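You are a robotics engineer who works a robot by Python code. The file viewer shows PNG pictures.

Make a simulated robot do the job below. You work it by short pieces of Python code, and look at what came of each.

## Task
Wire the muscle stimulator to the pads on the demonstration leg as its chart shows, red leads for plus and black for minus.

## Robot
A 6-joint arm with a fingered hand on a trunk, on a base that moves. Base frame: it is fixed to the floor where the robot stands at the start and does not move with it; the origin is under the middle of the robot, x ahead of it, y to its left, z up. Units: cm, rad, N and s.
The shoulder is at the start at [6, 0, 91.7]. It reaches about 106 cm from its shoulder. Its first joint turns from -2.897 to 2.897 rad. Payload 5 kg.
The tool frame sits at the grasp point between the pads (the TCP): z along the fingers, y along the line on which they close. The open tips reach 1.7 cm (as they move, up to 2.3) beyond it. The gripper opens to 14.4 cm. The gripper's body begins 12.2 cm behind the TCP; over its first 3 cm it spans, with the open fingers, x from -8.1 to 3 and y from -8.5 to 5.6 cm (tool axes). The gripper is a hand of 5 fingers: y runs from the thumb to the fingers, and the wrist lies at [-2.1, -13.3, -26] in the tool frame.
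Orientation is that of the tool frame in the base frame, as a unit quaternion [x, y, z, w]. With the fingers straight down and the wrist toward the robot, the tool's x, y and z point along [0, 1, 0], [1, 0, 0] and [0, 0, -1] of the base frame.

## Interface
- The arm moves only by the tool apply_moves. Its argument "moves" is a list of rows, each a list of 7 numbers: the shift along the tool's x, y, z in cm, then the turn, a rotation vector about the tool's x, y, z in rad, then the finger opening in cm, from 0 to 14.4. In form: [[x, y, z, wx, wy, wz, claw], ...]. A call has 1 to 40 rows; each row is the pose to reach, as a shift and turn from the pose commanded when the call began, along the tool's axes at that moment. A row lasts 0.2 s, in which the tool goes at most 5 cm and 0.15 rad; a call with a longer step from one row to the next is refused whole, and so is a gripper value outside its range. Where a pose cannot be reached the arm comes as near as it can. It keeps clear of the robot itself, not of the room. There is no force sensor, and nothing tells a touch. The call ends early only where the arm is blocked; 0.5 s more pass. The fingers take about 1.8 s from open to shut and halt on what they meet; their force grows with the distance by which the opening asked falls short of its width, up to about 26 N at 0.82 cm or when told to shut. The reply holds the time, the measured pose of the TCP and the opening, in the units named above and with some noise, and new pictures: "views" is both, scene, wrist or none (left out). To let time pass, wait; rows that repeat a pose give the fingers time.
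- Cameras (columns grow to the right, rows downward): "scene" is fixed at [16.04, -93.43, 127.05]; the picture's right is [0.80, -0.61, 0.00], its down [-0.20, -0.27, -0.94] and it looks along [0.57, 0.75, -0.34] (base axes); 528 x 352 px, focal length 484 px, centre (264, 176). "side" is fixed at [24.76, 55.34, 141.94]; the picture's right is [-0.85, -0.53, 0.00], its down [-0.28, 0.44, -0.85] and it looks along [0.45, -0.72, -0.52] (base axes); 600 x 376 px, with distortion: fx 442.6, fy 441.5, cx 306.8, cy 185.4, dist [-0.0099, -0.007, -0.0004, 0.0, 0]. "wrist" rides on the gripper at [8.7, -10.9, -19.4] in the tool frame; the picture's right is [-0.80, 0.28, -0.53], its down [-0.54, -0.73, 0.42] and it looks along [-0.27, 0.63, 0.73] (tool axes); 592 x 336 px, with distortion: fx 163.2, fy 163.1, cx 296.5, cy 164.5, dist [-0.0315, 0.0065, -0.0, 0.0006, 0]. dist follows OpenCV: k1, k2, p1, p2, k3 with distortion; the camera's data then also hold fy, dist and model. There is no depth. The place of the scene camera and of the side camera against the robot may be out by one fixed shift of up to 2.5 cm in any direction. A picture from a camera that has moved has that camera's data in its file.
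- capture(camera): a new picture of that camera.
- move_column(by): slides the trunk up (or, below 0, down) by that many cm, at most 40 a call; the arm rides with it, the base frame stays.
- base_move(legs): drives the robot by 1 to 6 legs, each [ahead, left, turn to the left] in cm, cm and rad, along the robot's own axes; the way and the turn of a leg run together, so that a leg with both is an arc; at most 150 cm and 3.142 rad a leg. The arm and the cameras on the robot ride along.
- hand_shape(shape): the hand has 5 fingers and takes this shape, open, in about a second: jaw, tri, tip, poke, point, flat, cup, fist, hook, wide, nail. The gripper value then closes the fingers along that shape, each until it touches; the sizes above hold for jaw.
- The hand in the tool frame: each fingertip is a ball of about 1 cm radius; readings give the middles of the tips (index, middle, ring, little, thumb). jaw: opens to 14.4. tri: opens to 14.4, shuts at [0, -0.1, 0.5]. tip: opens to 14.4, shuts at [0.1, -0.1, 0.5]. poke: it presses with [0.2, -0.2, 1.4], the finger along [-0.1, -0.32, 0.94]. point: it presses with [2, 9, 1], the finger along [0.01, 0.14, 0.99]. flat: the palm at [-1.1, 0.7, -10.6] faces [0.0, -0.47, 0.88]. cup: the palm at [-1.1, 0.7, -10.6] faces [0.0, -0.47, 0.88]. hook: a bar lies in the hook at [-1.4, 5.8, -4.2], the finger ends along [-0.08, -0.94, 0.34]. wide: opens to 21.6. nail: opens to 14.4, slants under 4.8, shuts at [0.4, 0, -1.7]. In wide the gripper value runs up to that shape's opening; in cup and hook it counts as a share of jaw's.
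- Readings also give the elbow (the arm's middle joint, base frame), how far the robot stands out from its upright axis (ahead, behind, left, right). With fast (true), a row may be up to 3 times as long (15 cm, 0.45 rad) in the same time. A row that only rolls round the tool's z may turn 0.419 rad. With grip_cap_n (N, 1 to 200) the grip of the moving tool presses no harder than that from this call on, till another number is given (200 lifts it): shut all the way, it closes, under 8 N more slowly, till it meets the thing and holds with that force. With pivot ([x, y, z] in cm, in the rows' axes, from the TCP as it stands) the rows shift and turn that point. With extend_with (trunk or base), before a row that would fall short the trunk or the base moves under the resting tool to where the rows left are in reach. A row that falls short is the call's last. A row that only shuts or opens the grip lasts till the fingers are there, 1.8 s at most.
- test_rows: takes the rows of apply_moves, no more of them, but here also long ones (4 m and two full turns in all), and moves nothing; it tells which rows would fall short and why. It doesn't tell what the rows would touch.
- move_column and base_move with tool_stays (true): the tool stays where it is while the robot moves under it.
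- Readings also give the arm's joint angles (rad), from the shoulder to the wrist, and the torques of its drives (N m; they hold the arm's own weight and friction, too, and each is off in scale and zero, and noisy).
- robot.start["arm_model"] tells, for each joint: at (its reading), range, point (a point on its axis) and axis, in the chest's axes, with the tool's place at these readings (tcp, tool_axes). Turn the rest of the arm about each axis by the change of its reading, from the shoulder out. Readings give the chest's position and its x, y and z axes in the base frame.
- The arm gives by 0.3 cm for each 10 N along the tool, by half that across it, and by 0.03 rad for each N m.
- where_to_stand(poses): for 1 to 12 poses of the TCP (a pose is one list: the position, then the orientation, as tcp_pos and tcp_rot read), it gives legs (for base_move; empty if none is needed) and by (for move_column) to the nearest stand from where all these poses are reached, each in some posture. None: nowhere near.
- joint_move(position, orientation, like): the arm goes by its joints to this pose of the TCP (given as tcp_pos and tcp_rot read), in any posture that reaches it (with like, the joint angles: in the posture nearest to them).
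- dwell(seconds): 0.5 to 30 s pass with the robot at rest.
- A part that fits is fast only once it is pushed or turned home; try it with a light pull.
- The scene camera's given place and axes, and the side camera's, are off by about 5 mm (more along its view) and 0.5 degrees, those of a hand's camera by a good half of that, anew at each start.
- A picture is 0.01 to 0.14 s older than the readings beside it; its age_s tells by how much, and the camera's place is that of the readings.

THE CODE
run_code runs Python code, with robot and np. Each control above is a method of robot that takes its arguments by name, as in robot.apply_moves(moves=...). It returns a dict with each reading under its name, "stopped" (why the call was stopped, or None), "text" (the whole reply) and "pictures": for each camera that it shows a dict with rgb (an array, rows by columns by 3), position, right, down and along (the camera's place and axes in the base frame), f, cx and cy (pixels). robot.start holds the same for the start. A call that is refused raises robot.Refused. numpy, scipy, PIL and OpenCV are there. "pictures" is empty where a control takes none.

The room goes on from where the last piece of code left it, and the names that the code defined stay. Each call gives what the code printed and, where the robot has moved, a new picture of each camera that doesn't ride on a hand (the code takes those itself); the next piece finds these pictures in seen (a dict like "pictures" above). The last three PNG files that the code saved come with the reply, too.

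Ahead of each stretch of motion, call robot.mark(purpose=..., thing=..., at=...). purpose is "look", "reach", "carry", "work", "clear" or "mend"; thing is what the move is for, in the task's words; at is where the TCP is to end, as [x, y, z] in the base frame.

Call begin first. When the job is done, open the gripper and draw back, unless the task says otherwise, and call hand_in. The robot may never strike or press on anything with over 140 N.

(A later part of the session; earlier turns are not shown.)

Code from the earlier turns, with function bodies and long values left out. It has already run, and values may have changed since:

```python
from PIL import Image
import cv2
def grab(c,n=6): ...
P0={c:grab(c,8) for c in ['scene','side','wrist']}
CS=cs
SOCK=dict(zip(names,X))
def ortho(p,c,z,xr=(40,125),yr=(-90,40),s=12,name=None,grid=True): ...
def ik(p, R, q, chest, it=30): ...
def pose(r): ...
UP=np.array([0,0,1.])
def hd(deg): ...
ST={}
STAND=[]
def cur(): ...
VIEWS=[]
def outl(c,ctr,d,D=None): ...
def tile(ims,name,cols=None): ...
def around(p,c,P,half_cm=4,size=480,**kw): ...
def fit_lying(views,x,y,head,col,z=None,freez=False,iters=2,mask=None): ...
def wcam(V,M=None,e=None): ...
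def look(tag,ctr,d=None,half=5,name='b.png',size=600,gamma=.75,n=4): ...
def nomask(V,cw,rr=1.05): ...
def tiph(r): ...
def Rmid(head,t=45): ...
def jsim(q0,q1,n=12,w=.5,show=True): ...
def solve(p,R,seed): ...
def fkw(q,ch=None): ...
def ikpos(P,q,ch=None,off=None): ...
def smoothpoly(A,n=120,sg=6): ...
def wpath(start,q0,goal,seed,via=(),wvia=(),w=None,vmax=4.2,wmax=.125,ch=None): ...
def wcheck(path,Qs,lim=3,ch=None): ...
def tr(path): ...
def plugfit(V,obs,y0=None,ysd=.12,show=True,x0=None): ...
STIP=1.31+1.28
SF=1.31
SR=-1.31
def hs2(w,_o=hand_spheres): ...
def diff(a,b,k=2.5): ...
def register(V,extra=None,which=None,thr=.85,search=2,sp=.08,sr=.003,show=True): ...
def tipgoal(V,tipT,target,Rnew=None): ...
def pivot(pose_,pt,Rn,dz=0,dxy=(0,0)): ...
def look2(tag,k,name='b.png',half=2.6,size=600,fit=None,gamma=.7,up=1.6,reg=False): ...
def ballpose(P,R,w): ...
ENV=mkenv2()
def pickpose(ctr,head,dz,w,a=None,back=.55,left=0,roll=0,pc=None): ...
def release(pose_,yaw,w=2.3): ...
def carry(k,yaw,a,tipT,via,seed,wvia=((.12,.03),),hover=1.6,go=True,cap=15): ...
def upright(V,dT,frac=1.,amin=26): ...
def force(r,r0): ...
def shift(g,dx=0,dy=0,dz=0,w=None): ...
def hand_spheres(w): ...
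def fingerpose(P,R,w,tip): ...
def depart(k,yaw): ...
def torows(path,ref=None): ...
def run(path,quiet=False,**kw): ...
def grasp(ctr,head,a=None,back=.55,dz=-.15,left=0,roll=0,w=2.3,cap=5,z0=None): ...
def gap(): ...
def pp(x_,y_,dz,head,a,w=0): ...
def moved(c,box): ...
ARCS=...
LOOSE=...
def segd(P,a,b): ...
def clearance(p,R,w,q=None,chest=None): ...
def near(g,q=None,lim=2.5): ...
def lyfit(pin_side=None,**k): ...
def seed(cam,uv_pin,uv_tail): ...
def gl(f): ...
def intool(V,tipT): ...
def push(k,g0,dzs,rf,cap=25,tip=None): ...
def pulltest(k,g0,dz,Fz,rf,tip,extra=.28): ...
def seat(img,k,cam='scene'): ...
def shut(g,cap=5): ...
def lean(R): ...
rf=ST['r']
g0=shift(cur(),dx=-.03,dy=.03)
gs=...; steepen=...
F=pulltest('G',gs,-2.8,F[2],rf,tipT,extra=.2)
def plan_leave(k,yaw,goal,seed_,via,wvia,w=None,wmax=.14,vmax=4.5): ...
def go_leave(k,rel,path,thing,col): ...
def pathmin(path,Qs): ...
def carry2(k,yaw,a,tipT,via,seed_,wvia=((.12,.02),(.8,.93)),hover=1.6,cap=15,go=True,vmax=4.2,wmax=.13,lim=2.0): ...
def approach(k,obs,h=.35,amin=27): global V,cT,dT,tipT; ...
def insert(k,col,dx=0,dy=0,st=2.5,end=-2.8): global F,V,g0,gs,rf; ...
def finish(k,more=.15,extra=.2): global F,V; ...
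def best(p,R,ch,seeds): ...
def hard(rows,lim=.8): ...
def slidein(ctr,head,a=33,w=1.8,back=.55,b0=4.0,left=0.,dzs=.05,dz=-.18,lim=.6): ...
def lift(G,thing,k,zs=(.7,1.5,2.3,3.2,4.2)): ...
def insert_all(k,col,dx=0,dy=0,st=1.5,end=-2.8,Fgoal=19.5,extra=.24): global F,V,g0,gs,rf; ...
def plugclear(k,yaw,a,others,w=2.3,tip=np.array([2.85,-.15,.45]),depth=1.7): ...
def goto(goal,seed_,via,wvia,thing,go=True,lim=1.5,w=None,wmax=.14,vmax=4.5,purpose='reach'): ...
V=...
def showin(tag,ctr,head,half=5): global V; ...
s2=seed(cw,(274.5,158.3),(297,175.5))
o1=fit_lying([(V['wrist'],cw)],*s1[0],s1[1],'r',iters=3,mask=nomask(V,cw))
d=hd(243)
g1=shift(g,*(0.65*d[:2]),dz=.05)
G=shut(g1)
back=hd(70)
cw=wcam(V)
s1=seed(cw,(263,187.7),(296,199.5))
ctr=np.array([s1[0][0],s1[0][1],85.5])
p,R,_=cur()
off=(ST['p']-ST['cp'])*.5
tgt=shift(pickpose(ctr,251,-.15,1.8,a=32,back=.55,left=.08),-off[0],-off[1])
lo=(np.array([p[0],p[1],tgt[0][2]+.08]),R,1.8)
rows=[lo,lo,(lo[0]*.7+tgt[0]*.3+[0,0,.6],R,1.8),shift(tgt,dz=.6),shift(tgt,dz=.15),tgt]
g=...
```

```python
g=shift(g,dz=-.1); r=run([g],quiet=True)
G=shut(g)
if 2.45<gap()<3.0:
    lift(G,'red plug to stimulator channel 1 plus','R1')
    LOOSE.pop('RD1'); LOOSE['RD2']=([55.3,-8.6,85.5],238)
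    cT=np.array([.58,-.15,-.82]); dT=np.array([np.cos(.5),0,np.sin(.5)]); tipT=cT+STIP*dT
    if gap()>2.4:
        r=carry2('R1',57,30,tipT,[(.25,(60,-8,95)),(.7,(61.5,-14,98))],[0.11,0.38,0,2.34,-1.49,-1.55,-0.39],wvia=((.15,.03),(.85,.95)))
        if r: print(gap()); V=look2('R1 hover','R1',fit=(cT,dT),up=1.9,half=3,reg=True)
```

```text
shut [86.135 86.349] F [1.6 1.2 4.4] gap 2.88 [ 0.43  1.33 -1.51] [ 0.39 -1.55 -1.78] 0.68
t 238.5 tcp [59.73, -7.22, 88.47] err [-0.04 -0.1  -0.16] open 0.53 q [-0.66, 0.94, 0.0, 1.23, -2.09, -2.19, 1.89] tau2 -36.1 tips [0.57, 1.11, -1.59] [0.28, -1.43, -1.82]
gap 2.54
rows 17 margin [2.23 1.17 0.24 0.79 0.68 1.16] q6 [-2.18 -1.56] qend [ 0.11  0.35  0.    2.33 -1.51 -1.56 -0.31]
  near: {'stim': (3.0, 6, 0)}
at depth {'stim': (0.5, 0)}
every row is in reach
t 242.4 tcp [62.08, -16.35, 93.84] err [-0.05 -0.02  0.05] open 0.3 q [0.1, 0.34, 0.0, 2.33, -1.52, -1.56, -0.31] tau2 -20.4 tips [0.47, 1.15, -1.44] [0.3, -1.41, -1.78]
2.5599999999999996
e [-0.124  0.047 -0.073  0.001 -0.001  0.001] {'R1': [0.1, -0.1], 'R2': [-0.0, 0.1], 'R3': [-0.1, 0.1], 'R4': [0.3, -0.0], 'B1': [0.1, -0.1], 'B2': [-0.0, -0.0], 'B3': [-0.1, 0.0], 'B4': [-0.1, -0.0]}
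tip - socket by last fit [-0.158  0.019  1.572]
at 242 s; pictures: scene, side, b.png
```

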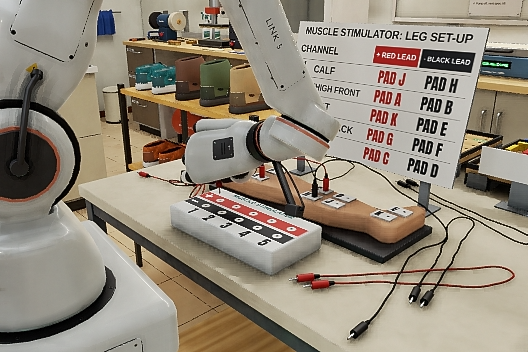

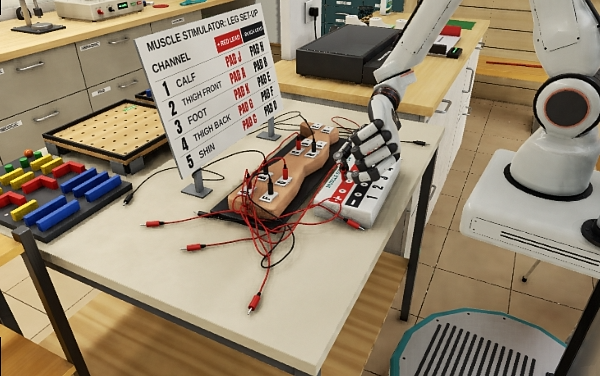

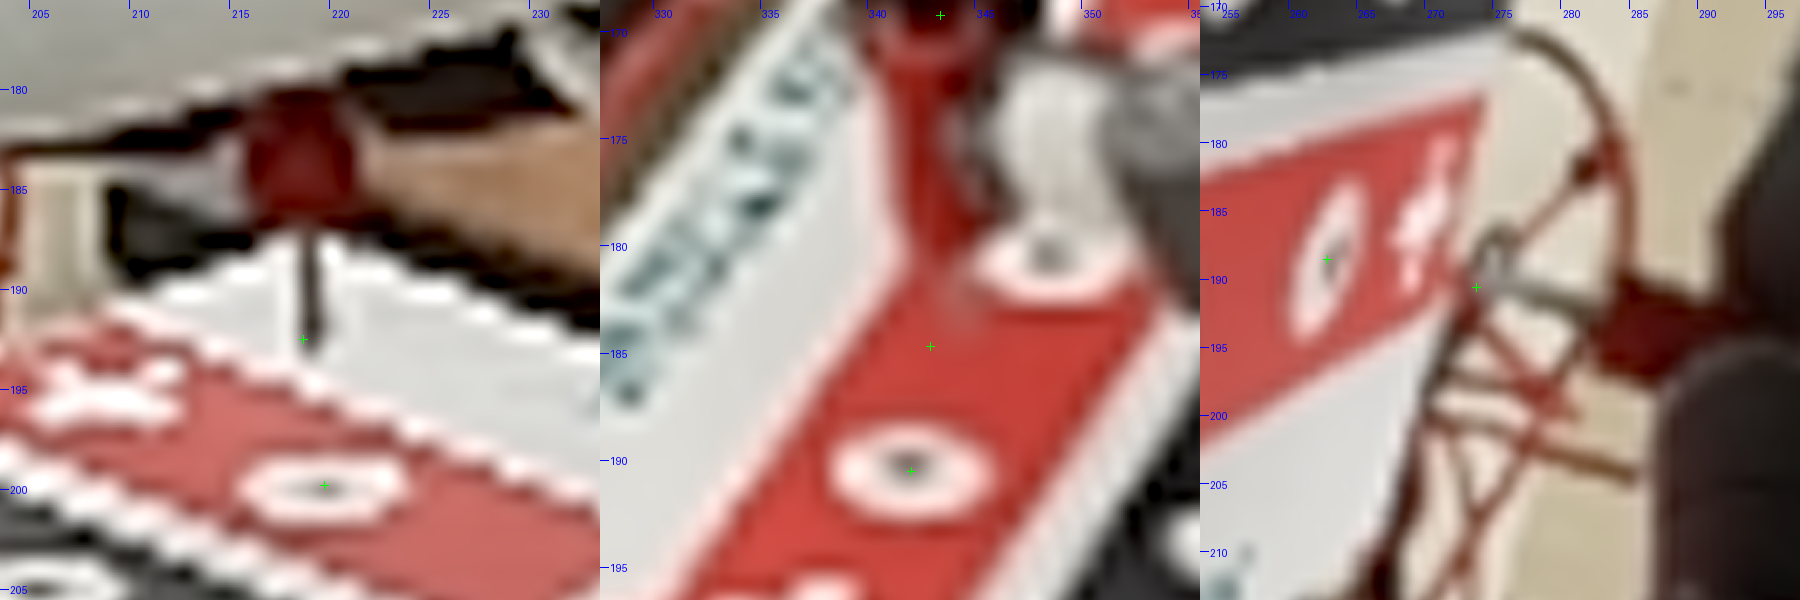

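```python
approach('R1',[('wrist',STIP,(273.8,189.3),.7),('wrist',SF,(282.8,192.3),.6),('scene',STIP,(219.2,193.3),.4),('scene',SF,(218.7,186.3),.4),('side',STIP,(344.4,184.2),.8),('side',SF,(343.7,179.5),.9),('side',SR,(342.3,169.5),1.)],amin=26)
```

```text
centre [ 0.578 -0.139 -0.805] a 18.0 side -1.9 tip tool [ 3.039 -0.224 -0.005] res [-0.1 -0.2  0.   0.2 -0.2  0.7 -0.4 -0.5 -0.3  0.7  0.3 -0.4  0.3 -0.2  0.2  0.3] 
  world tip [ 61.335 -17.71   91.136] dir [-0.08  -0.194 -0.978]
hand lean 26.0, roll 2.2
{'stim': (0.8, 6)}
t 243.6 tcp [62.27, -16.26, 92.66] err [-0.19 -0.13  0.03] open 0.37 q [0.12, 0.44, 0.0, 2.31, -1.46, -1.62, -0.39] tau2 -21.8 tips [0.56, 1.11, -1.62] [0.3, -1.41, -1.78]
e [ 0.05   0.195 -0.051  0.    -0.    -0.001] {'R1': [0.0, -0.1], 'R2': [-0.0, -0.0], 'R3': [-0.1, -0.0], 'R4': [0.1, -0.0], 'B1': [-0.1, 0.3], 'B2': [0.1, 0.1], 'B3': [-0.0, -0.1], 'B4': [-0.0, 0.0]}
tip - socket by last fit [0.038 0.027 0.364]
at 244 s; pictures: scene, side, b.png
```

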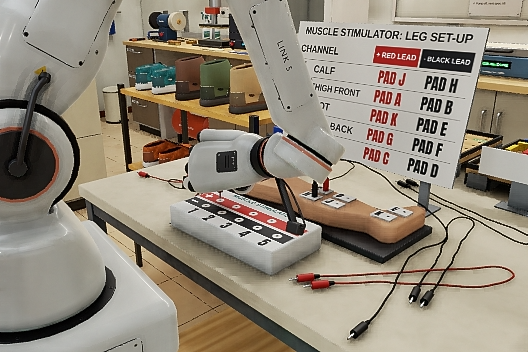

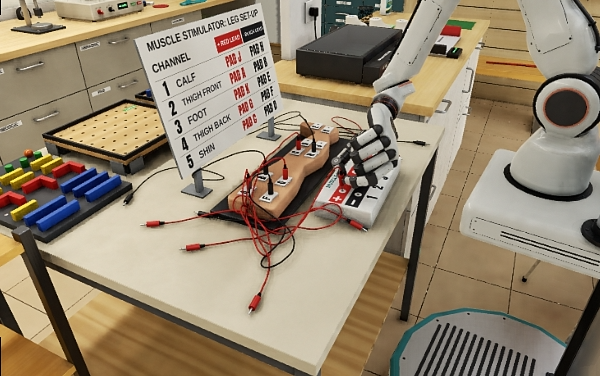

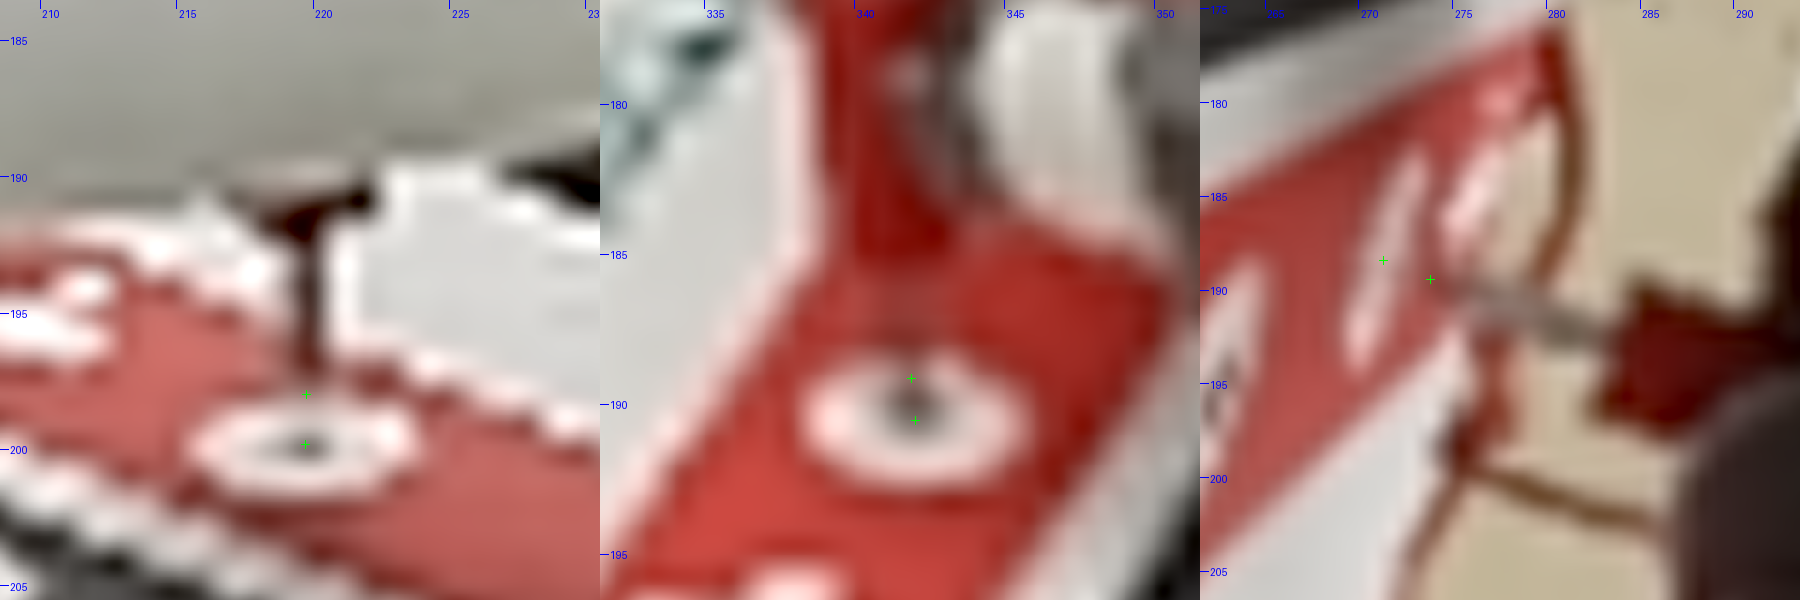

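```python
def insert_all(k,col,dx=0,dy=0,st=1.5,end=-2.8,Fgoal=19.5,extra=.17):
    global rf,g0,gs,F,V
    rf=ST['r']; g0=shift(cur(),dx=dx,dy=dy)
    d=ST['R']@dT; lat=d[:2]*STIP            # the body's middle has to end over the hole
    print('lean of plug %.1f deg'%np.degrees(np.arcsin(np.linalg.norm(d[:2]))))
    gs=shift(steepen(g0,st,cT),lat[0],lat[1])
    robot.mark(purpose='work',thing=col+' plug into '+k,at=shift(gs,dz=-1.7)[0].tolist())
    rows=[shift(g0,lat[0]*f_,lat[1]*f_,z) for z,f_ in ((-.3,0),(-.6,.1),(-.95,.45))]
    r=run(rows,quiet=True,grip_cap_n=25); F=force(r,rf); p,R=pose(r); print('first F',F.round(1),(p+R@tipT-SOCK[k]).round(2)); ST['dz']=-.95
    if F[2]>=7: V=look2(k+' stuck',k,up=1.0,half=2.2); return False
    F=push(k,gs,(-1.35,-1.9,(end-1.9)/2,end),rf,tip=tipT); ST['dz']=end
    if F[2]<Fgoal-2:
        ST['dz']=end-min(.35,(Fgoal-F[2])/18); F=push(k,gs,(ST['dz'],),rf,tip=tipT)
    V=look2(k+' in',k,up=1.0,half=2.2,name='a.png')
    p,R=pose(ST['r'])
    if (p+R@tipT-SOCK[k])[2]>-1.3 or F[2]<15: print('not home yet?'); return False
    pulltest(k,gs,ST['dz'],F[2],rf,tipT,extra=extra)
    V=look2(k+' pull',k,up=1.0,half=2.2)
    a=Image.open('a.png'); b=Image.open('b.png'); tile([a.resize((1200,400)),b.resize((1200,400))],'b.png',cols=1); import os; os.remove('a.png')
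    return True
insert_all('R1','red',st=4)
```

```text
lean of plug 8.1 deg
first F [-0.1  1.3  2.5] [-0.06 -0.2  -0.6 ]
dz -2.80 F [ 0.2  1.4 14.7] tip-sock [-0.32 -0.68 -2.09] tiph-sock [0.93 1.48] gap 2.57
dz -3.06 F [-0.8  1.3 23.2] tip-sock [-0.32 -0.7  -2.08] tiph-sock [0.93 1.49] gap 2.57
pull F [-0.8  1.6 -9.1] tip-sock [-0.16 -0.49 -1.68] gap 2.63
at 247 s; pictures: scene, side, b.png
```

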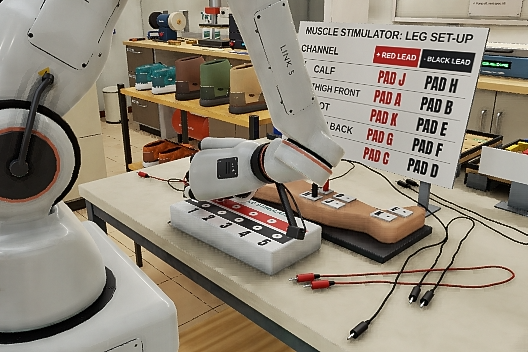

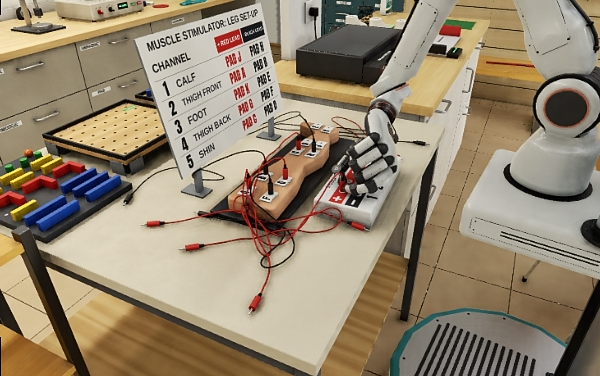

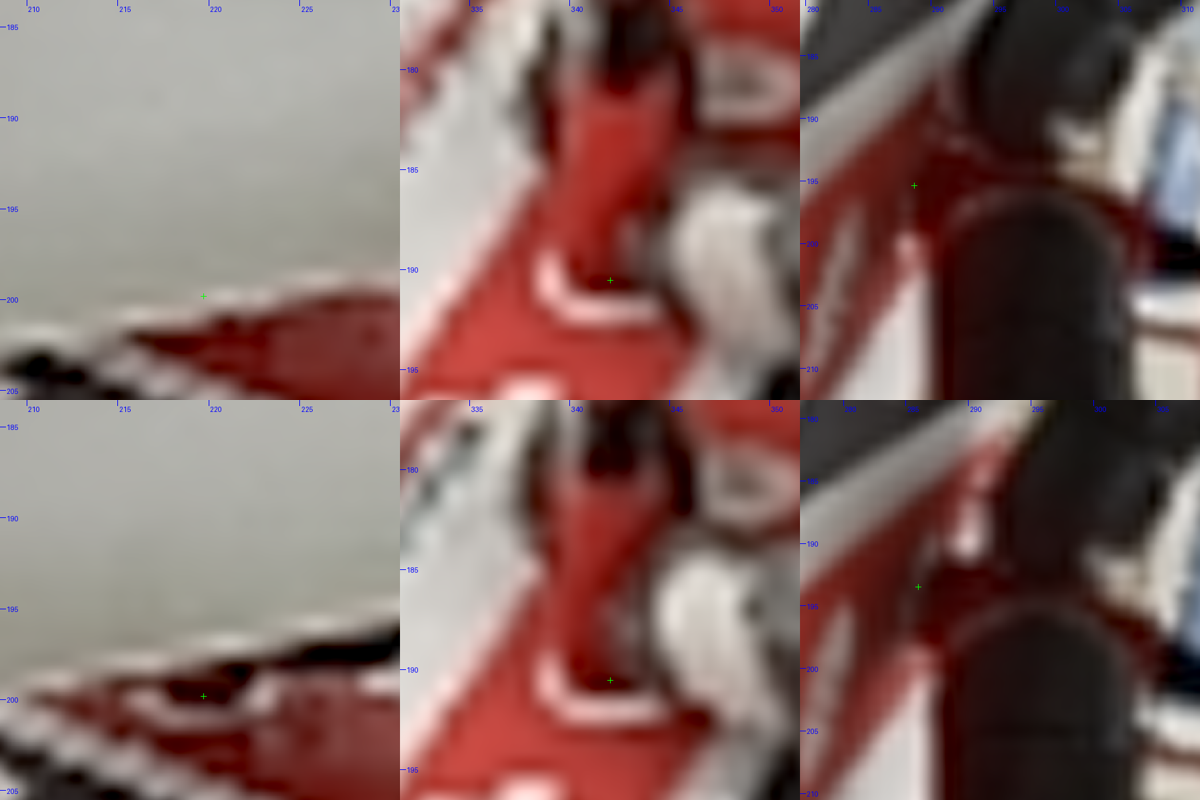

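```python
robot.mark(purpose='clear',thing='red plug in R1',at=ST['neutral'][0].tolist())
N=ST['neutral']; N=shift(N,dz=-.1); ST['neutral']=N
r=run([N,(N[0],N[1],2.3),(N[0],N[1],2.3)],quiet=True); print(gap())
def seated(ks,cam='side',name='a.png',half=2.6,size=450,n=8):
    P=grab(cam,n); c=CS[cam]
    tile([around(P,c,SOCK[k]+[0,0,1.5],half,size,lines=outl(c,SOCK[k]+[0,0,SF],-UP)[:2],gamma=.8,grid=5) for k in ks],name); return P
P_=seated(['R1','G','C','F'])
```

```text
4.470000000000001
at 249 s; pictures: scene, side, a.png
```

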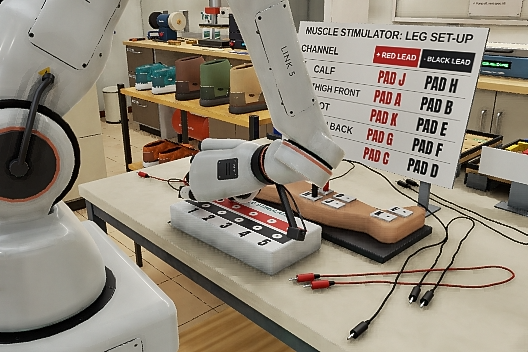

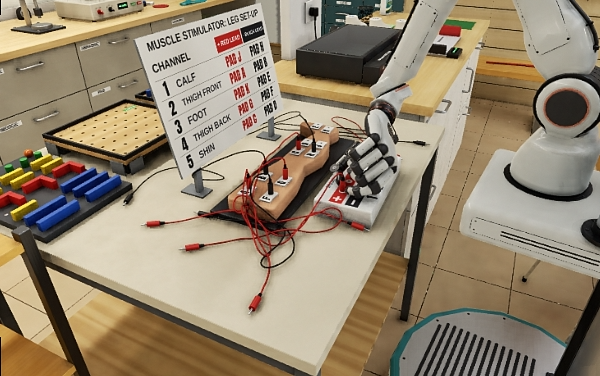

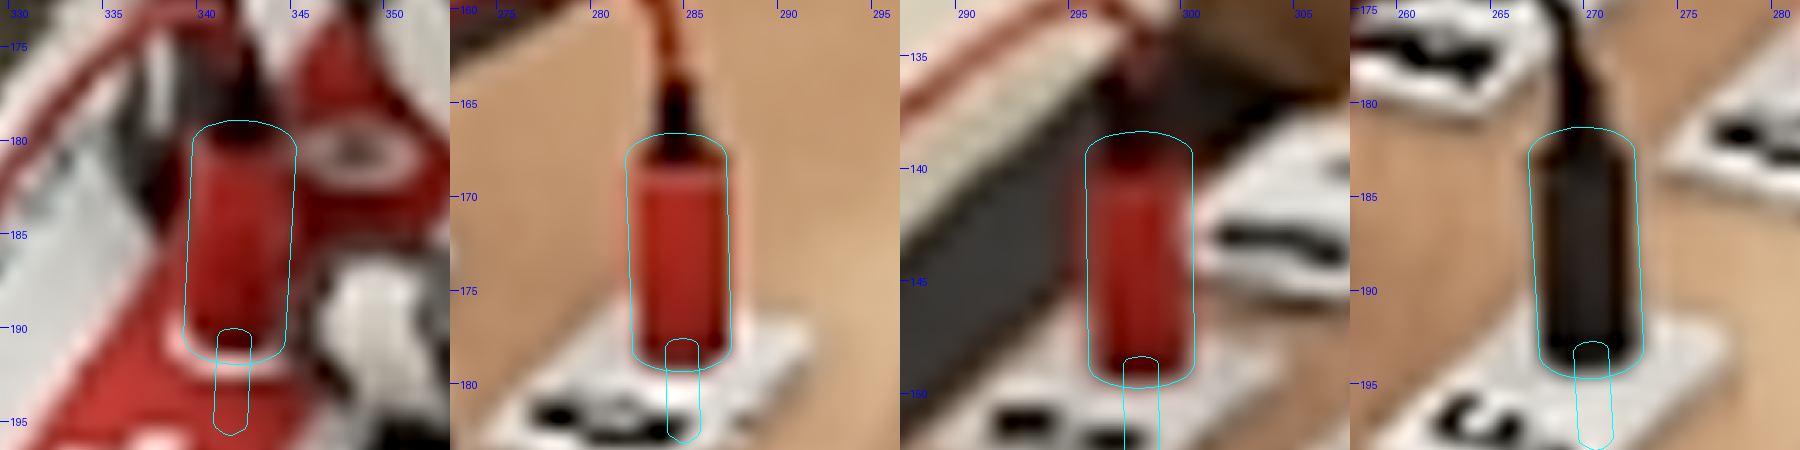

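```python
STAND.append('R1'); ARCS['R1']=[(61.7,-17.3,93),(62,-16,95.3),(63,-11,94),(65,-4,91)]
Sc=grab('scene',8)
s1=seed(CS['scene'],(346.5,339.3),(369,321.5)); o=fit_lying([(Sc,CS['scene'])],*s1[0],s1[1],'k',iters=3); print(s1,o)
ctr=o[0]; head=o[1]; LOOSE['KD2']=(list(ctr),head)
goal=pickpose(ctr,head,2.4,2.2,a=33); print(near(shift(goal,dz=-2.5),None,2.5))
rel=release(ST['neutral'],57)[2:]
def plan_from(start,goal,seed_,via,wvia,w=None,wmax=.14,vmax=4.5,lim=1.5,ign=()):
    q0,e=ik(start[0],start[1],ST['q'],ST['chest'],40)
    path,Qs=wpath(start,q0,goal,np.array(seed_),via=via,wvia=wvia,w=w,wmax=wmax,vmax=vmax); wcheck(path,Qs,3.5)
    m=pathmin(path,Qs); bad={k:round(v,1) for k,v in m.items() if k!='table' and k not in ign and v<(lim if k in ENV or k.startswith('plug') else -.8)}
    if bad: print('BAD',bad); return None
    return path
def hover_look(tag,ctr,head,col,names_=()):
    global V
    V=look(tag,np.array(ctr),hd(head),half=6); cw=wcam(V)
    print('wrist fit',fit_lying([(V['wrist'],cw)],ctr[0],ctr[1],head,col,iters=3,mask=nomask(V,cw)))
path=plan_from(rel[-1],goal,[0.5,.9,0,1.4,-2.2,-2.0,1.8],[(.15,(59,-21,98)),(.55,(59,-42,100)),(.9,(59.8,-56,93))],((.12,.02),(.85,.97)))
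if path and tr(rel+path):
    r=run(rel,quiet=True); robot.mark(purpose='reach',thing='free black plug of pad H',at=goal[0].tolist()); r=run(path,grip_cap_n=12)
    hover_look('KD2 hover',ctr,head,'k')
```

```text
(array([ 57.633, -57.427]), np.float64(-171.5458312610707)) (array([ 57.724, -57.443,  85.509]), np.float64(-169.5604532315053), np.float64(0.24909539622914656))
{'KD2': (0.6, 6), 'KE1': (2.0, 13)}
rows 17 margin [2.34 1.27 0.17 0.54 0.9  1.37] q6 [-1.59 -1.97] qend [ 0.53  0.79  0.    1.57 -2.32 -1.97  1.64]
  near: {'table': (2.54, 0, 16), 'stim': (3.39, 0, 0), 'plugR1': (2.36, 0, 0), 'arcR1': (2.7, 0, 0), 'KD2': (2.18, 0, 16)}
every row is in reach
t 254.4 tcp [57.74, -57.56, 87.24] err [ 0.07 -0.17  0.15] open 2.31 q [0.52, 0.78, 0.0, 1.58, -2.33, -1.96, 1.63] tau2 -31.8 tips [0.34, 2.22, -1.45] [0.3, -2.24, -1.68]
wrist fit (array([ 58.125, -57.521,  85.509]), np.float64(-174.13783962124427), np.float64(0.2857610363879839))
at 254 s; pictures: scene, side, b.png
```

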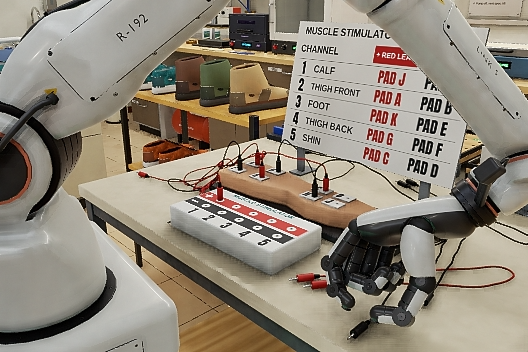

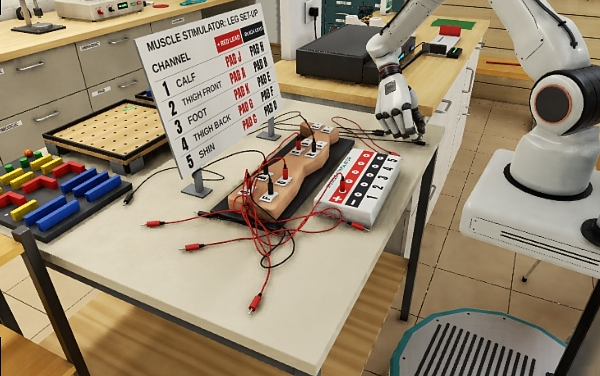

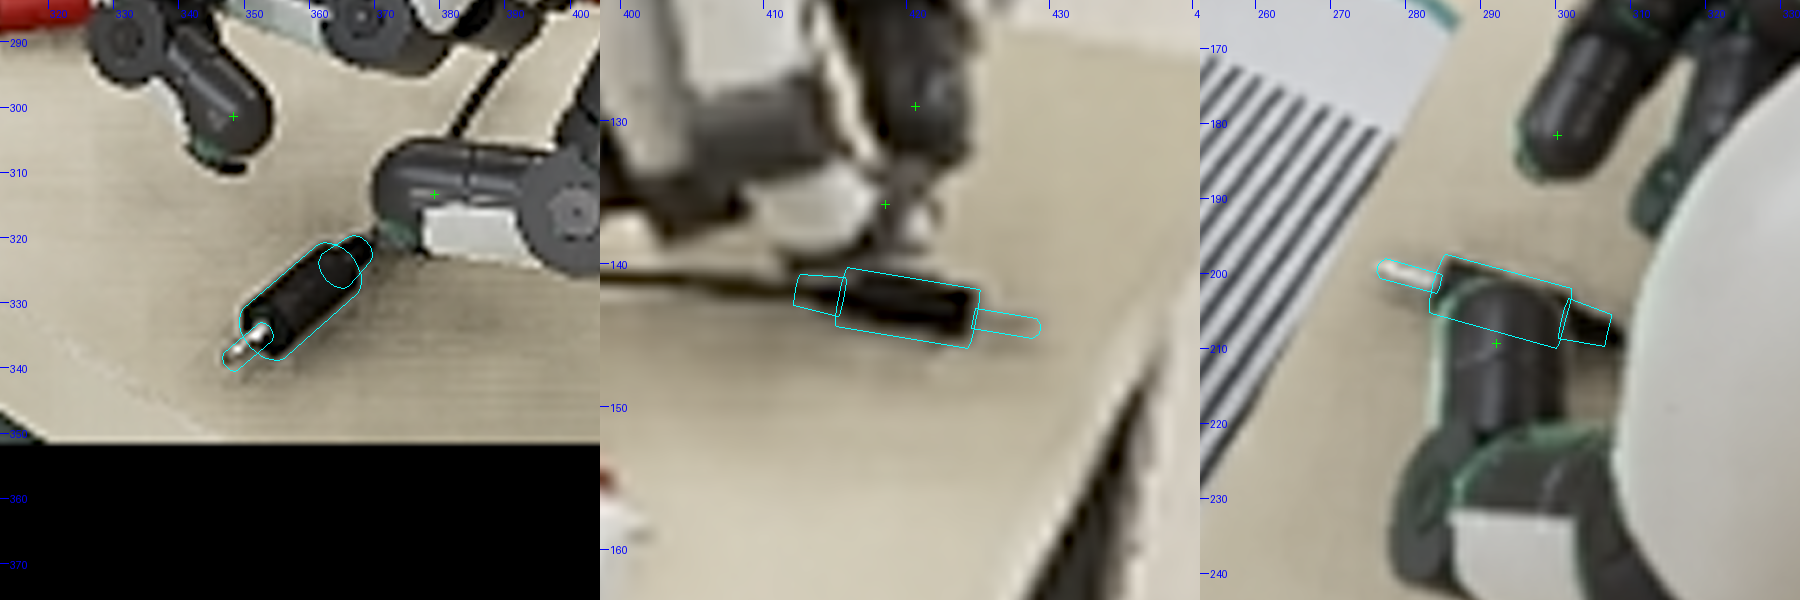

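```python
def pick(ctr,head,a=33,back=.55,w=2.2,left=0,dz=-.15):
    global G
    rf=ST['r']; ST['rf']=rf; off=(ST['p']-ST['cp'])*.5; off[2]=0
    gp=shift(pickpose(ctr,head,dz,w,a=a,back=back,left=left),-off[0],-off[1]); z0=ST['cp'][2]-gp[0][2]
    rows=[shift(gp,dz=z) for z in (3.2,2.2,1.3,.6,.2) if z<z0-.25]+[gp]
    if not hard(rows,.5): return False
    r=run(rows,quiet=True); F=force(r,rf); h=tiph(r); print('down',h,'F',F.round(1))
    if h.mean()>86.3 and F[2]<3:
        gp=shift(gp,dz=-.15); r=run([gp],quiet=True); print('lower',tiph(r),force(r,rf).round(1))
    G=shut(gp); return 2.45<gap()<3.0
def guess(a=29):
    global cT,dT,tipT
    a=np.radians(a); cT=np.array([.58,-.15,-.82]); dT=np.array([np.cos(a),0,np.sin(a)]); tipT=cT+STIP*dT
ctr=np.array([57.75,-57.45,85.5]); head=190
if pick(ctr,head):
    lift(G,'black plug to stimulator channel 1 minus','B1'); LOOSE.pop('KD2'); guess()
    if gap()>2.4:
        r=carry2('B1',58,30,tipT,[(.12,(57,-54,95)),(.45,(55,-37,100)),(.75,(55,-22,99.5)),(.92,(57.3,-18.5,96))],[0.14,0.34,0,2.43,-1.5,-1.55,-0.43],wvia=((.1,.02),(.88,.96)))
        if r: print(gap()); V=look2('B1 hover','B1',fit=(cT,dT),up=1.9,half=3,reg=True)
```

```text
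down [86.131 86.322] F [-0.1  0.  -1. ]
shut [86.456 86.337] F [ 0.4 -0.2 -0.7] gap 2.55 [ 0.52  0.96 -1.69] [ 0.25 -1.59 -1.71] 0.39
t 258.7 tcp [57.56, -57.46, 88.81] err [-0.1  -0.14  0.07] open 0.33 q [0.52, 0.74, 0.0, 1.58, -2.31, -1.99, 1.66] tau2 -30.7 tips [0.52, 0.96, -1.69] [0.25, -1.59, -1.71]
gap 2.55
rows 18 margin [2.35 1.36 0.11 0.57 0.87 1.36] q6 [-1.99 -1.56] qend [ 0.12  0.3   0.    2.42 -1.53 -1.56 -0.36]
  near: {'stim': (3.71, 0, 17), 'plugR1': (2.2, 6, 17), 'arcR1': (2.5, 6, 17)}
at depth {'stim': (0.5, 0), 'plugR1': (1.4, 6), 'arcR1': (2.3, 6)}
every row is in reach
t 263.4 tcp [58.37, -16.88, 93.81] err [-0.19  0.01  0.02] open 0.25 q [0.12, 0.28, 0.0, 2.43, -1.54, -1.55, -0.35] tau2 -18.4 tips [0.45, 1.06, -1.46] [0.29, -1.51, -1.85]
2.5700000000000003
e [-0.013  0.136 -0.12  -0.     0.    -0.001] {'R2': [-0.0, 0.1], 'R3': [-0.1, 0.0], 'R4': [0.1, -0.0], 'B1': [0.1, -0.1], 'B2': [-0.1, 0.0], 'B3': [-0.1, 0.0], 'B4': [0.1, -0.0]}
tip - socket by last fit [-0.199  0.128  1.5  ]
at 263 s; pictures: scene, side, b.png
```

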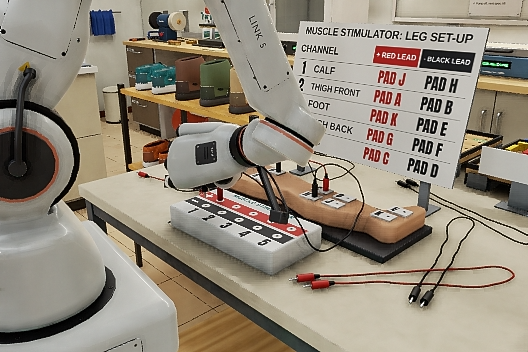

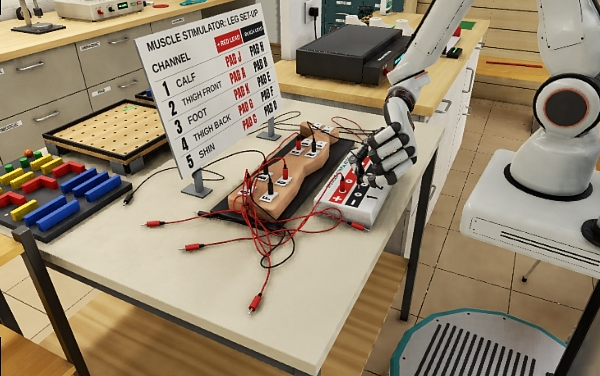

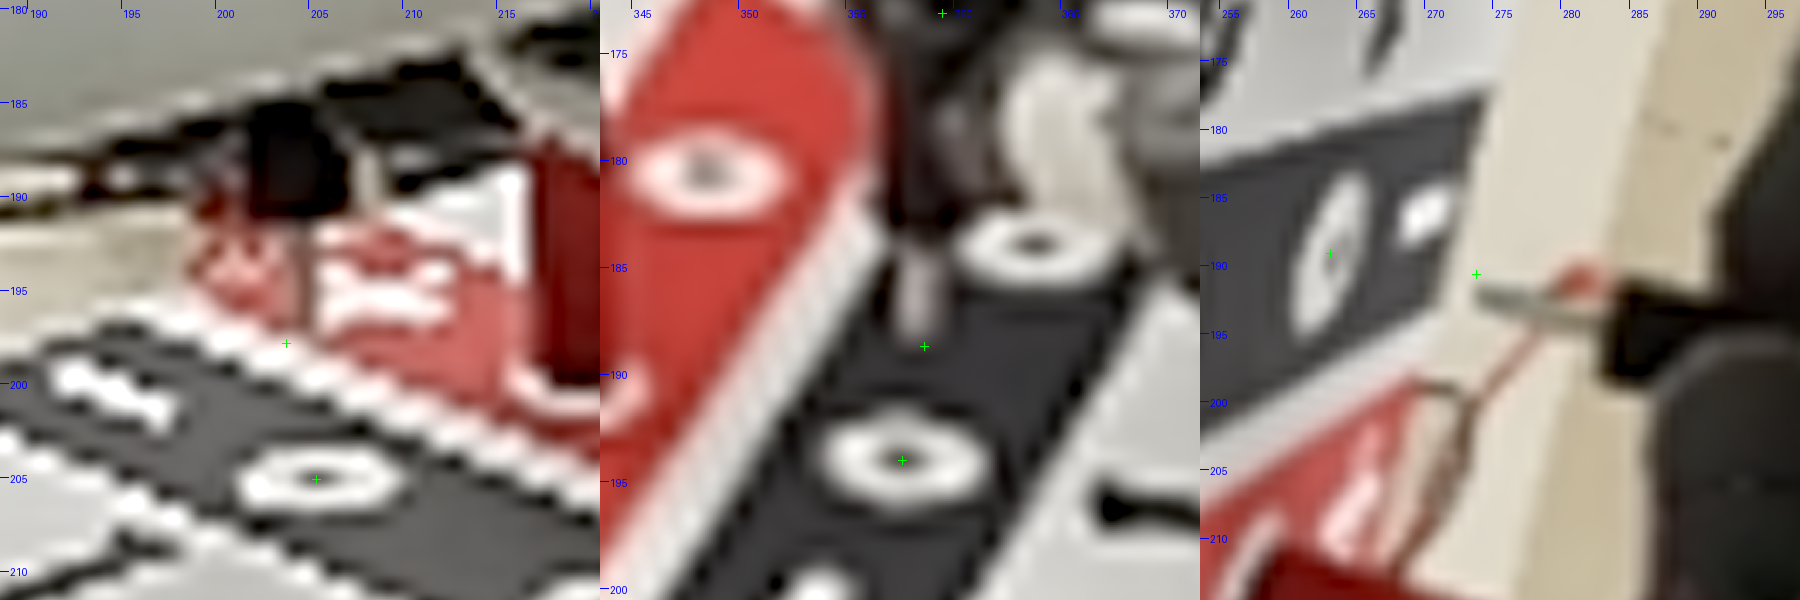

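```python
approach('B1',[('wrist',STIP,(273.6,192.1),.4),('wrist',SF,(283,194.5),.6),('scene',STIP,(204.8,197.4),.5),('scene',SF,(204.5,190.5),.4),('side',STIP,(358.3,188.4),.5),('side',SF,(358.3,182.9),.6)])
```

```text
centre [ 0.435 -0.262 -0.716] a 25.8 side -1.8 tip tool [ 2.765 -0.345  0.411] res [-0.3 -0.2  0.7 -0.  -0.4  0.4  0.  -0.  -0.6  1.1 -0.3 -0.9 -0.1  0.4] 
  world tip [ 58.108 -17.812  91.095] dir [-0.01  -0.084 -0.996]
hand lean 27.0, roll 2.1
{'stim': (0.8, 6), 'plugR1': (1.5, 6), 'arcR1': (2.3, 6)}
t 264.6 tcp [58.43, -17.21, 92.66] err [-0.16 -0.12  0.04] open 0.25 q [0.16, 0.38, 0.0, 2.41, -1.5, -1.61, -0.43] tau2 -18.4 tips [0.45, 1.06, -1.46] [0.29, -1.51, -1.85]
e [-0.007  0.131 -0.085  0.002  0.     0.   ] {'R2': [0.1, -0.0], 'R3': [-0.1, 0.0], 'R4': [0.0, -0.1], 'B1': [0.0, -0.0], 'B2': [-0.0, 0.0], 'B3': [-0.1, 0.0], 'B4': [0.0, 0.0]}
tip - socket by last fit [ 0.038 -0.116  0.401]
at 265 s; pictures: scene, side, b.png
```

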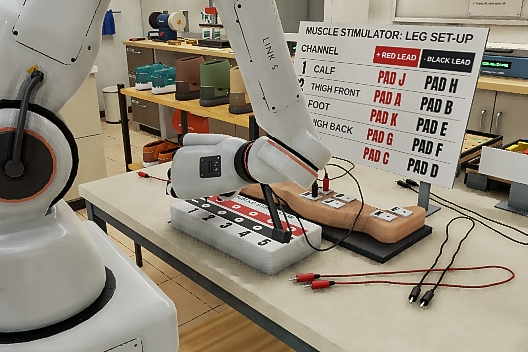

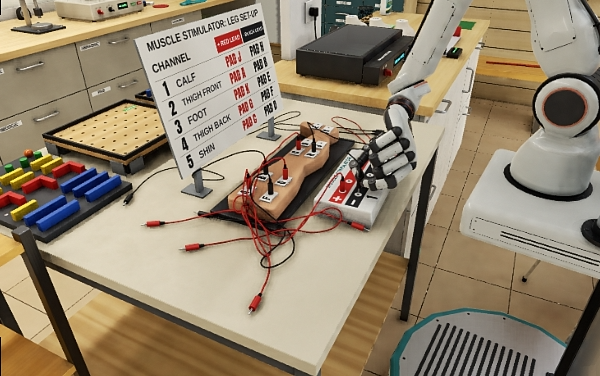

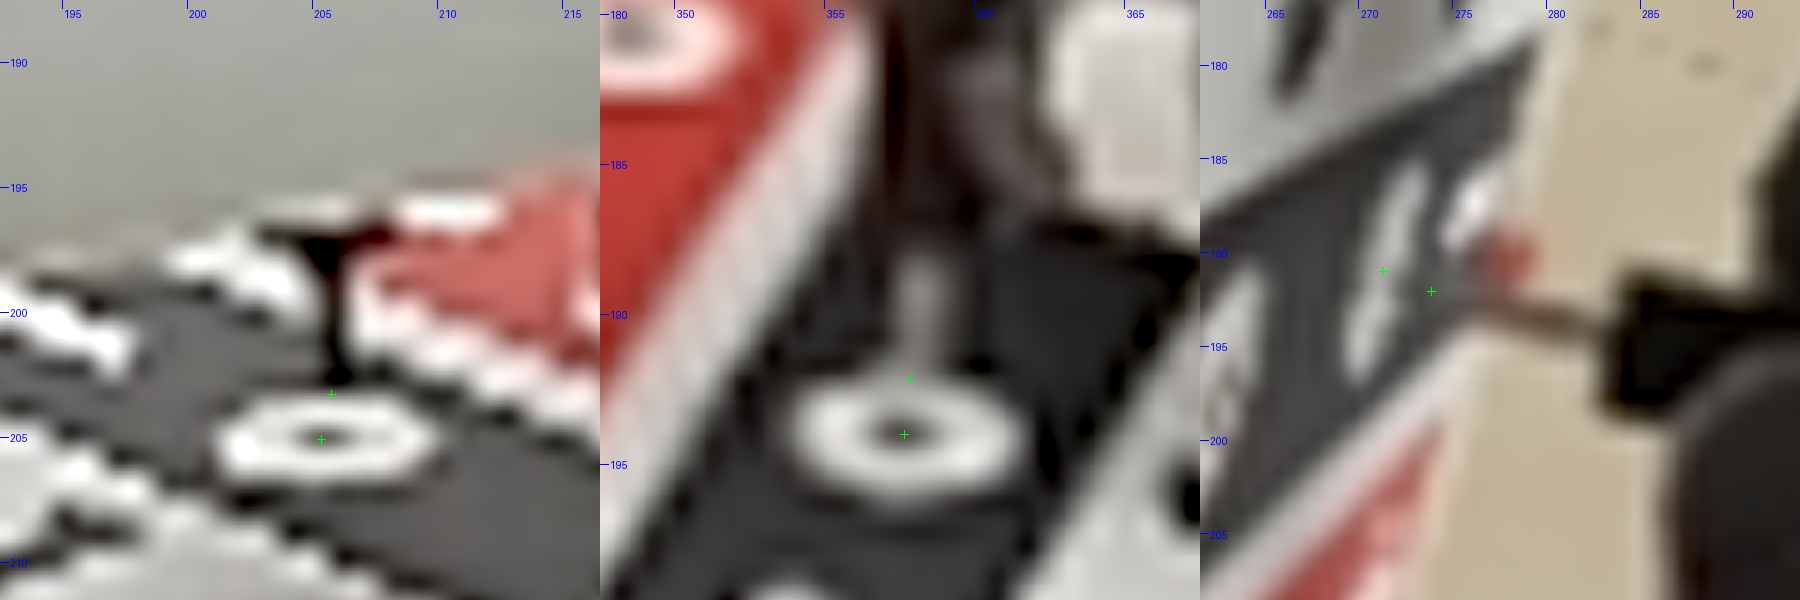

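```python
insert_all('B1','black',dy=.15,st=3,end=-2.7)
```

```text
lean of plug 1.3 deg
first F [0.5 2.  1.4] [ 0.1  -0.14 -0.48]
dz -2.70 F [-0.5  2.2 21.2] tip-sock [-0.01 -0.25 -1.79] tiph-sock [1.06 1.7 ] gap 2.52
pull F [ 0.7  2.9 -8.7] tip-sock [ 0.13 -0.32 -1.27] gap 2.57
at 268 s; pictures: scene, side, b.png
```

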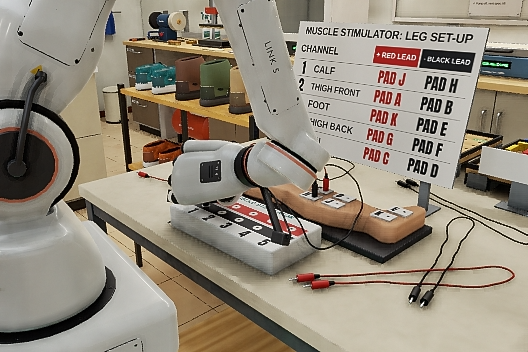

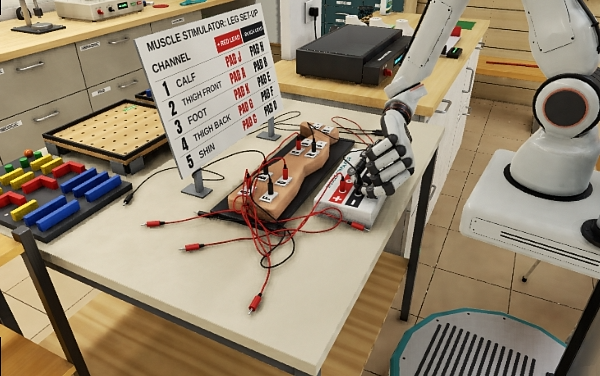

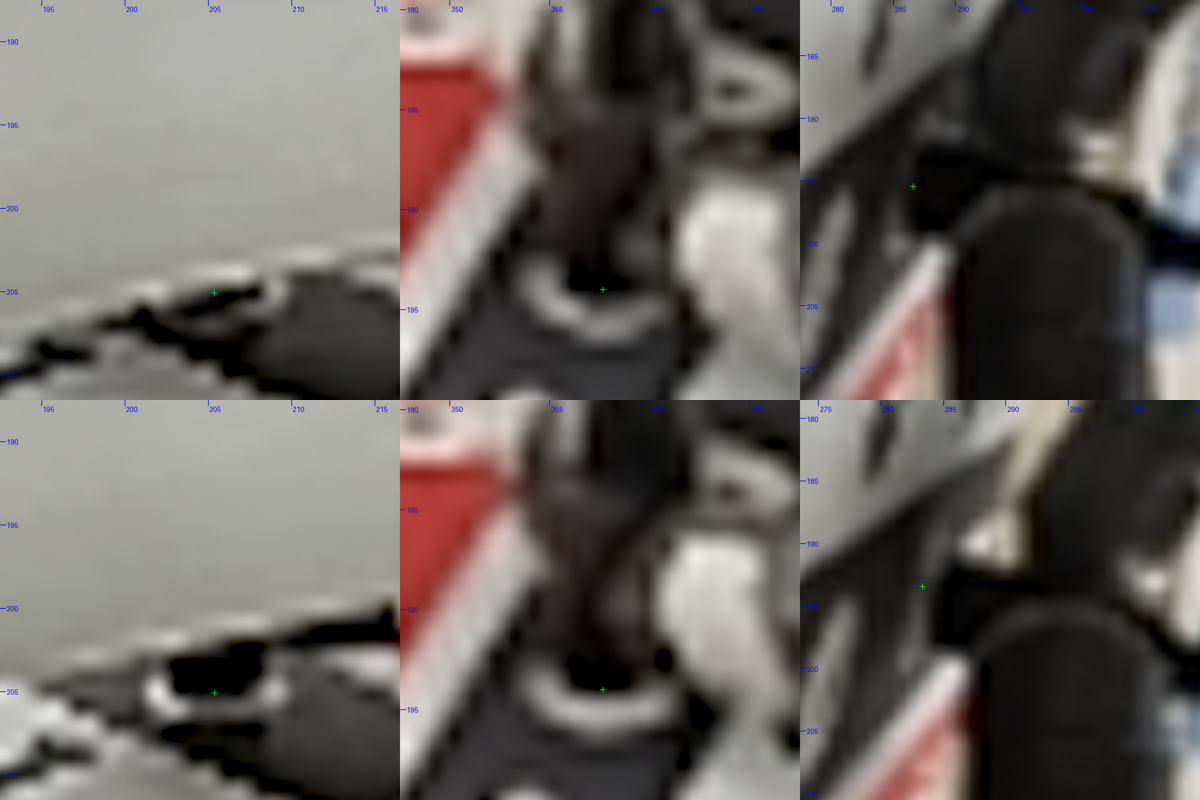

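```python
F=push('B1',gs,(-2.1,-2.5,-2.72),rf,tip=tipT)
V=look2('B1 in2','B1',up=1.0,half=2.2,name='a.png')
r=run([shift(gs,dz=-2.72+F[2]/32),shift(gs,dz=-2.72+F[2]/32+.14)],quiet=True); print(force(r,rf).round(1))
ST['neutral']=shift(gs,dz=-2.72+F[2]/32)
V=look2('B1 pull2','B1',up=1.0,half=2.2)
a=Image.open('a.png'); b=Image.open('b.png'); tile([a.resize((1200,400)),b.resize((1200,400))],'b.png',cols=1); import os; os.remove('a.png')
```

```text
dz -2.72 F [ 0.1  4.7 16.4] tip-sock [ 0.07 -0.16 -1.88] tiph-sock [1.05 1.65] gap 2.51
[-0.   1.9 -2.9]
at 269 s; pictures: scene, side, b.png
```

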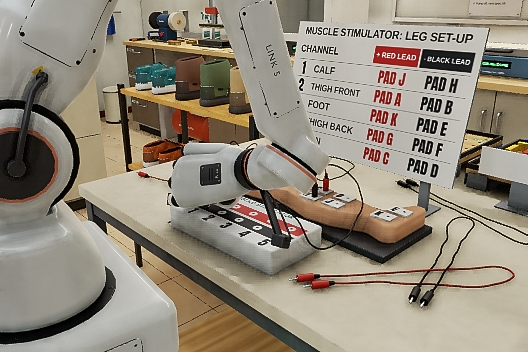

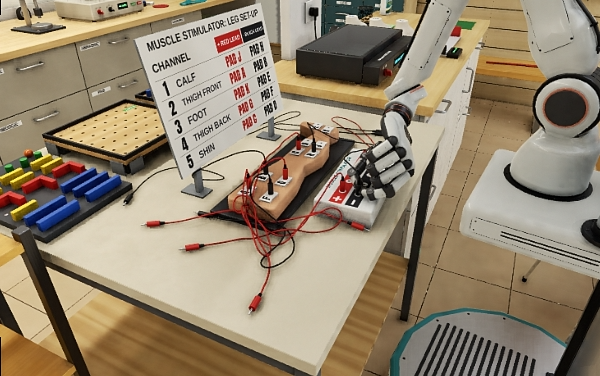

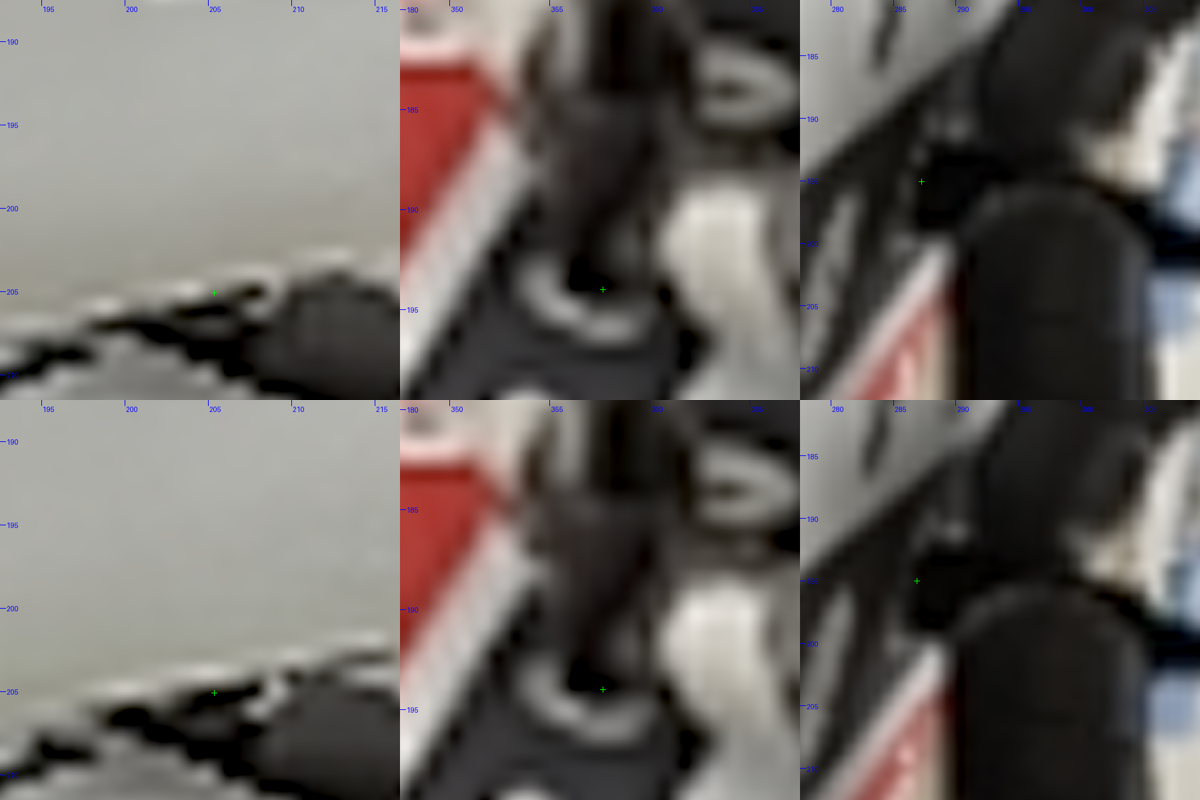

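```python
def pc(a,b,box,c='scene'):
    A=a[c]['img'][box[1]:box[3],box[0]:box[2],1].astype(np.float32); B=b[c]['img'][box[1]:box[3],box[0]:box[2],1].astype(np.float32)
    w=np.eye(2,3,dtype=np.float32); cv2.findTransformECC(A,B,w,cv2.MOTION_TRANSLATION,(3,100,1e-6),None,1); return w[:,2].round(2)
for tag in ('R1 in','R1 pull','B1 near','B1 in','B1 pull','B1 in2','B1 pull2'):
    v=[x for x in VIEWS if x['tag']==tag][-1]
    print(tag,pc(P0,v,(168,208,215,245)),pc(P0,v,(240,245,290,280)))
```

```text
R1 in [-0.02  0.13] [ 0.62 -0.28]
R1 pull [-0.02  0.1 ] [ 0.23 -0.14]
B1 near [ 0.09 -0.01] [ 0.66 -0.34]
B1 in [0.12 0.17] [-0.67  0.92]
B1 pull [0.03 0.1 ] [ 0.32 -0.33]
B1 in2 [0.06 0.15] [-0.89  1.12]
B1 pull2 [0.13 0.14] [-0.22  0.72]
at 269 s; pictures: none, as the robot has not moved
```

```python
v1=[x for x in VIEWS if x['tag']=='B1 near'][-1]; v2=[x for x in VIEWS if x['tag']=='B1 hover'][-1]; v3=[x for x in VIEWS if x['tag']=='KD2 hover'][-1]
v4=[x for x in VIEWS if x['tag']=='after H'][-1]; register(v4,thr=.85)
def so(v,cam,k,half=2.2,size=450):
    c=wcam(v) if cam=='wrist' else CS[cam]
    return around(v[cam],c,SOCK[k]+[0,0,1.3],half,size,lines=outl(c,SOCK[k]+[0,0,SF],-UP)[:1],gamma=.7,grid=5)
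tile([so(v1,'wrist','R1'),so(v2,'wrist','R1'),so(v4,'wrist','H'),so(v4,'wrist','C')]+[so(v3,'scene',k) for k in ('R1','H','C','G')],'a.png',cols=4)
```

```text
e [-0.093  0.077 -0.102  0.     0.    -0.   ] {'R2': [0.0, 0.1], 'R3': [0.0, 0.0], 'R4': [-0.0, 0.1], 'R5': [0.1, 0.2], 'B1': [-0.0, -0.1], 'B2': [-0.1, -0.1], 'B3': [-0.0, -0.1], 'B4': [-0.1, -0.0], 'B5': [0.0, -0.1], 'D': [-0.0, 0.2], 'J': [0.1, -0.3], 'K': [-0.0, -0.0]}
at 269 s; pictures: a.png
```

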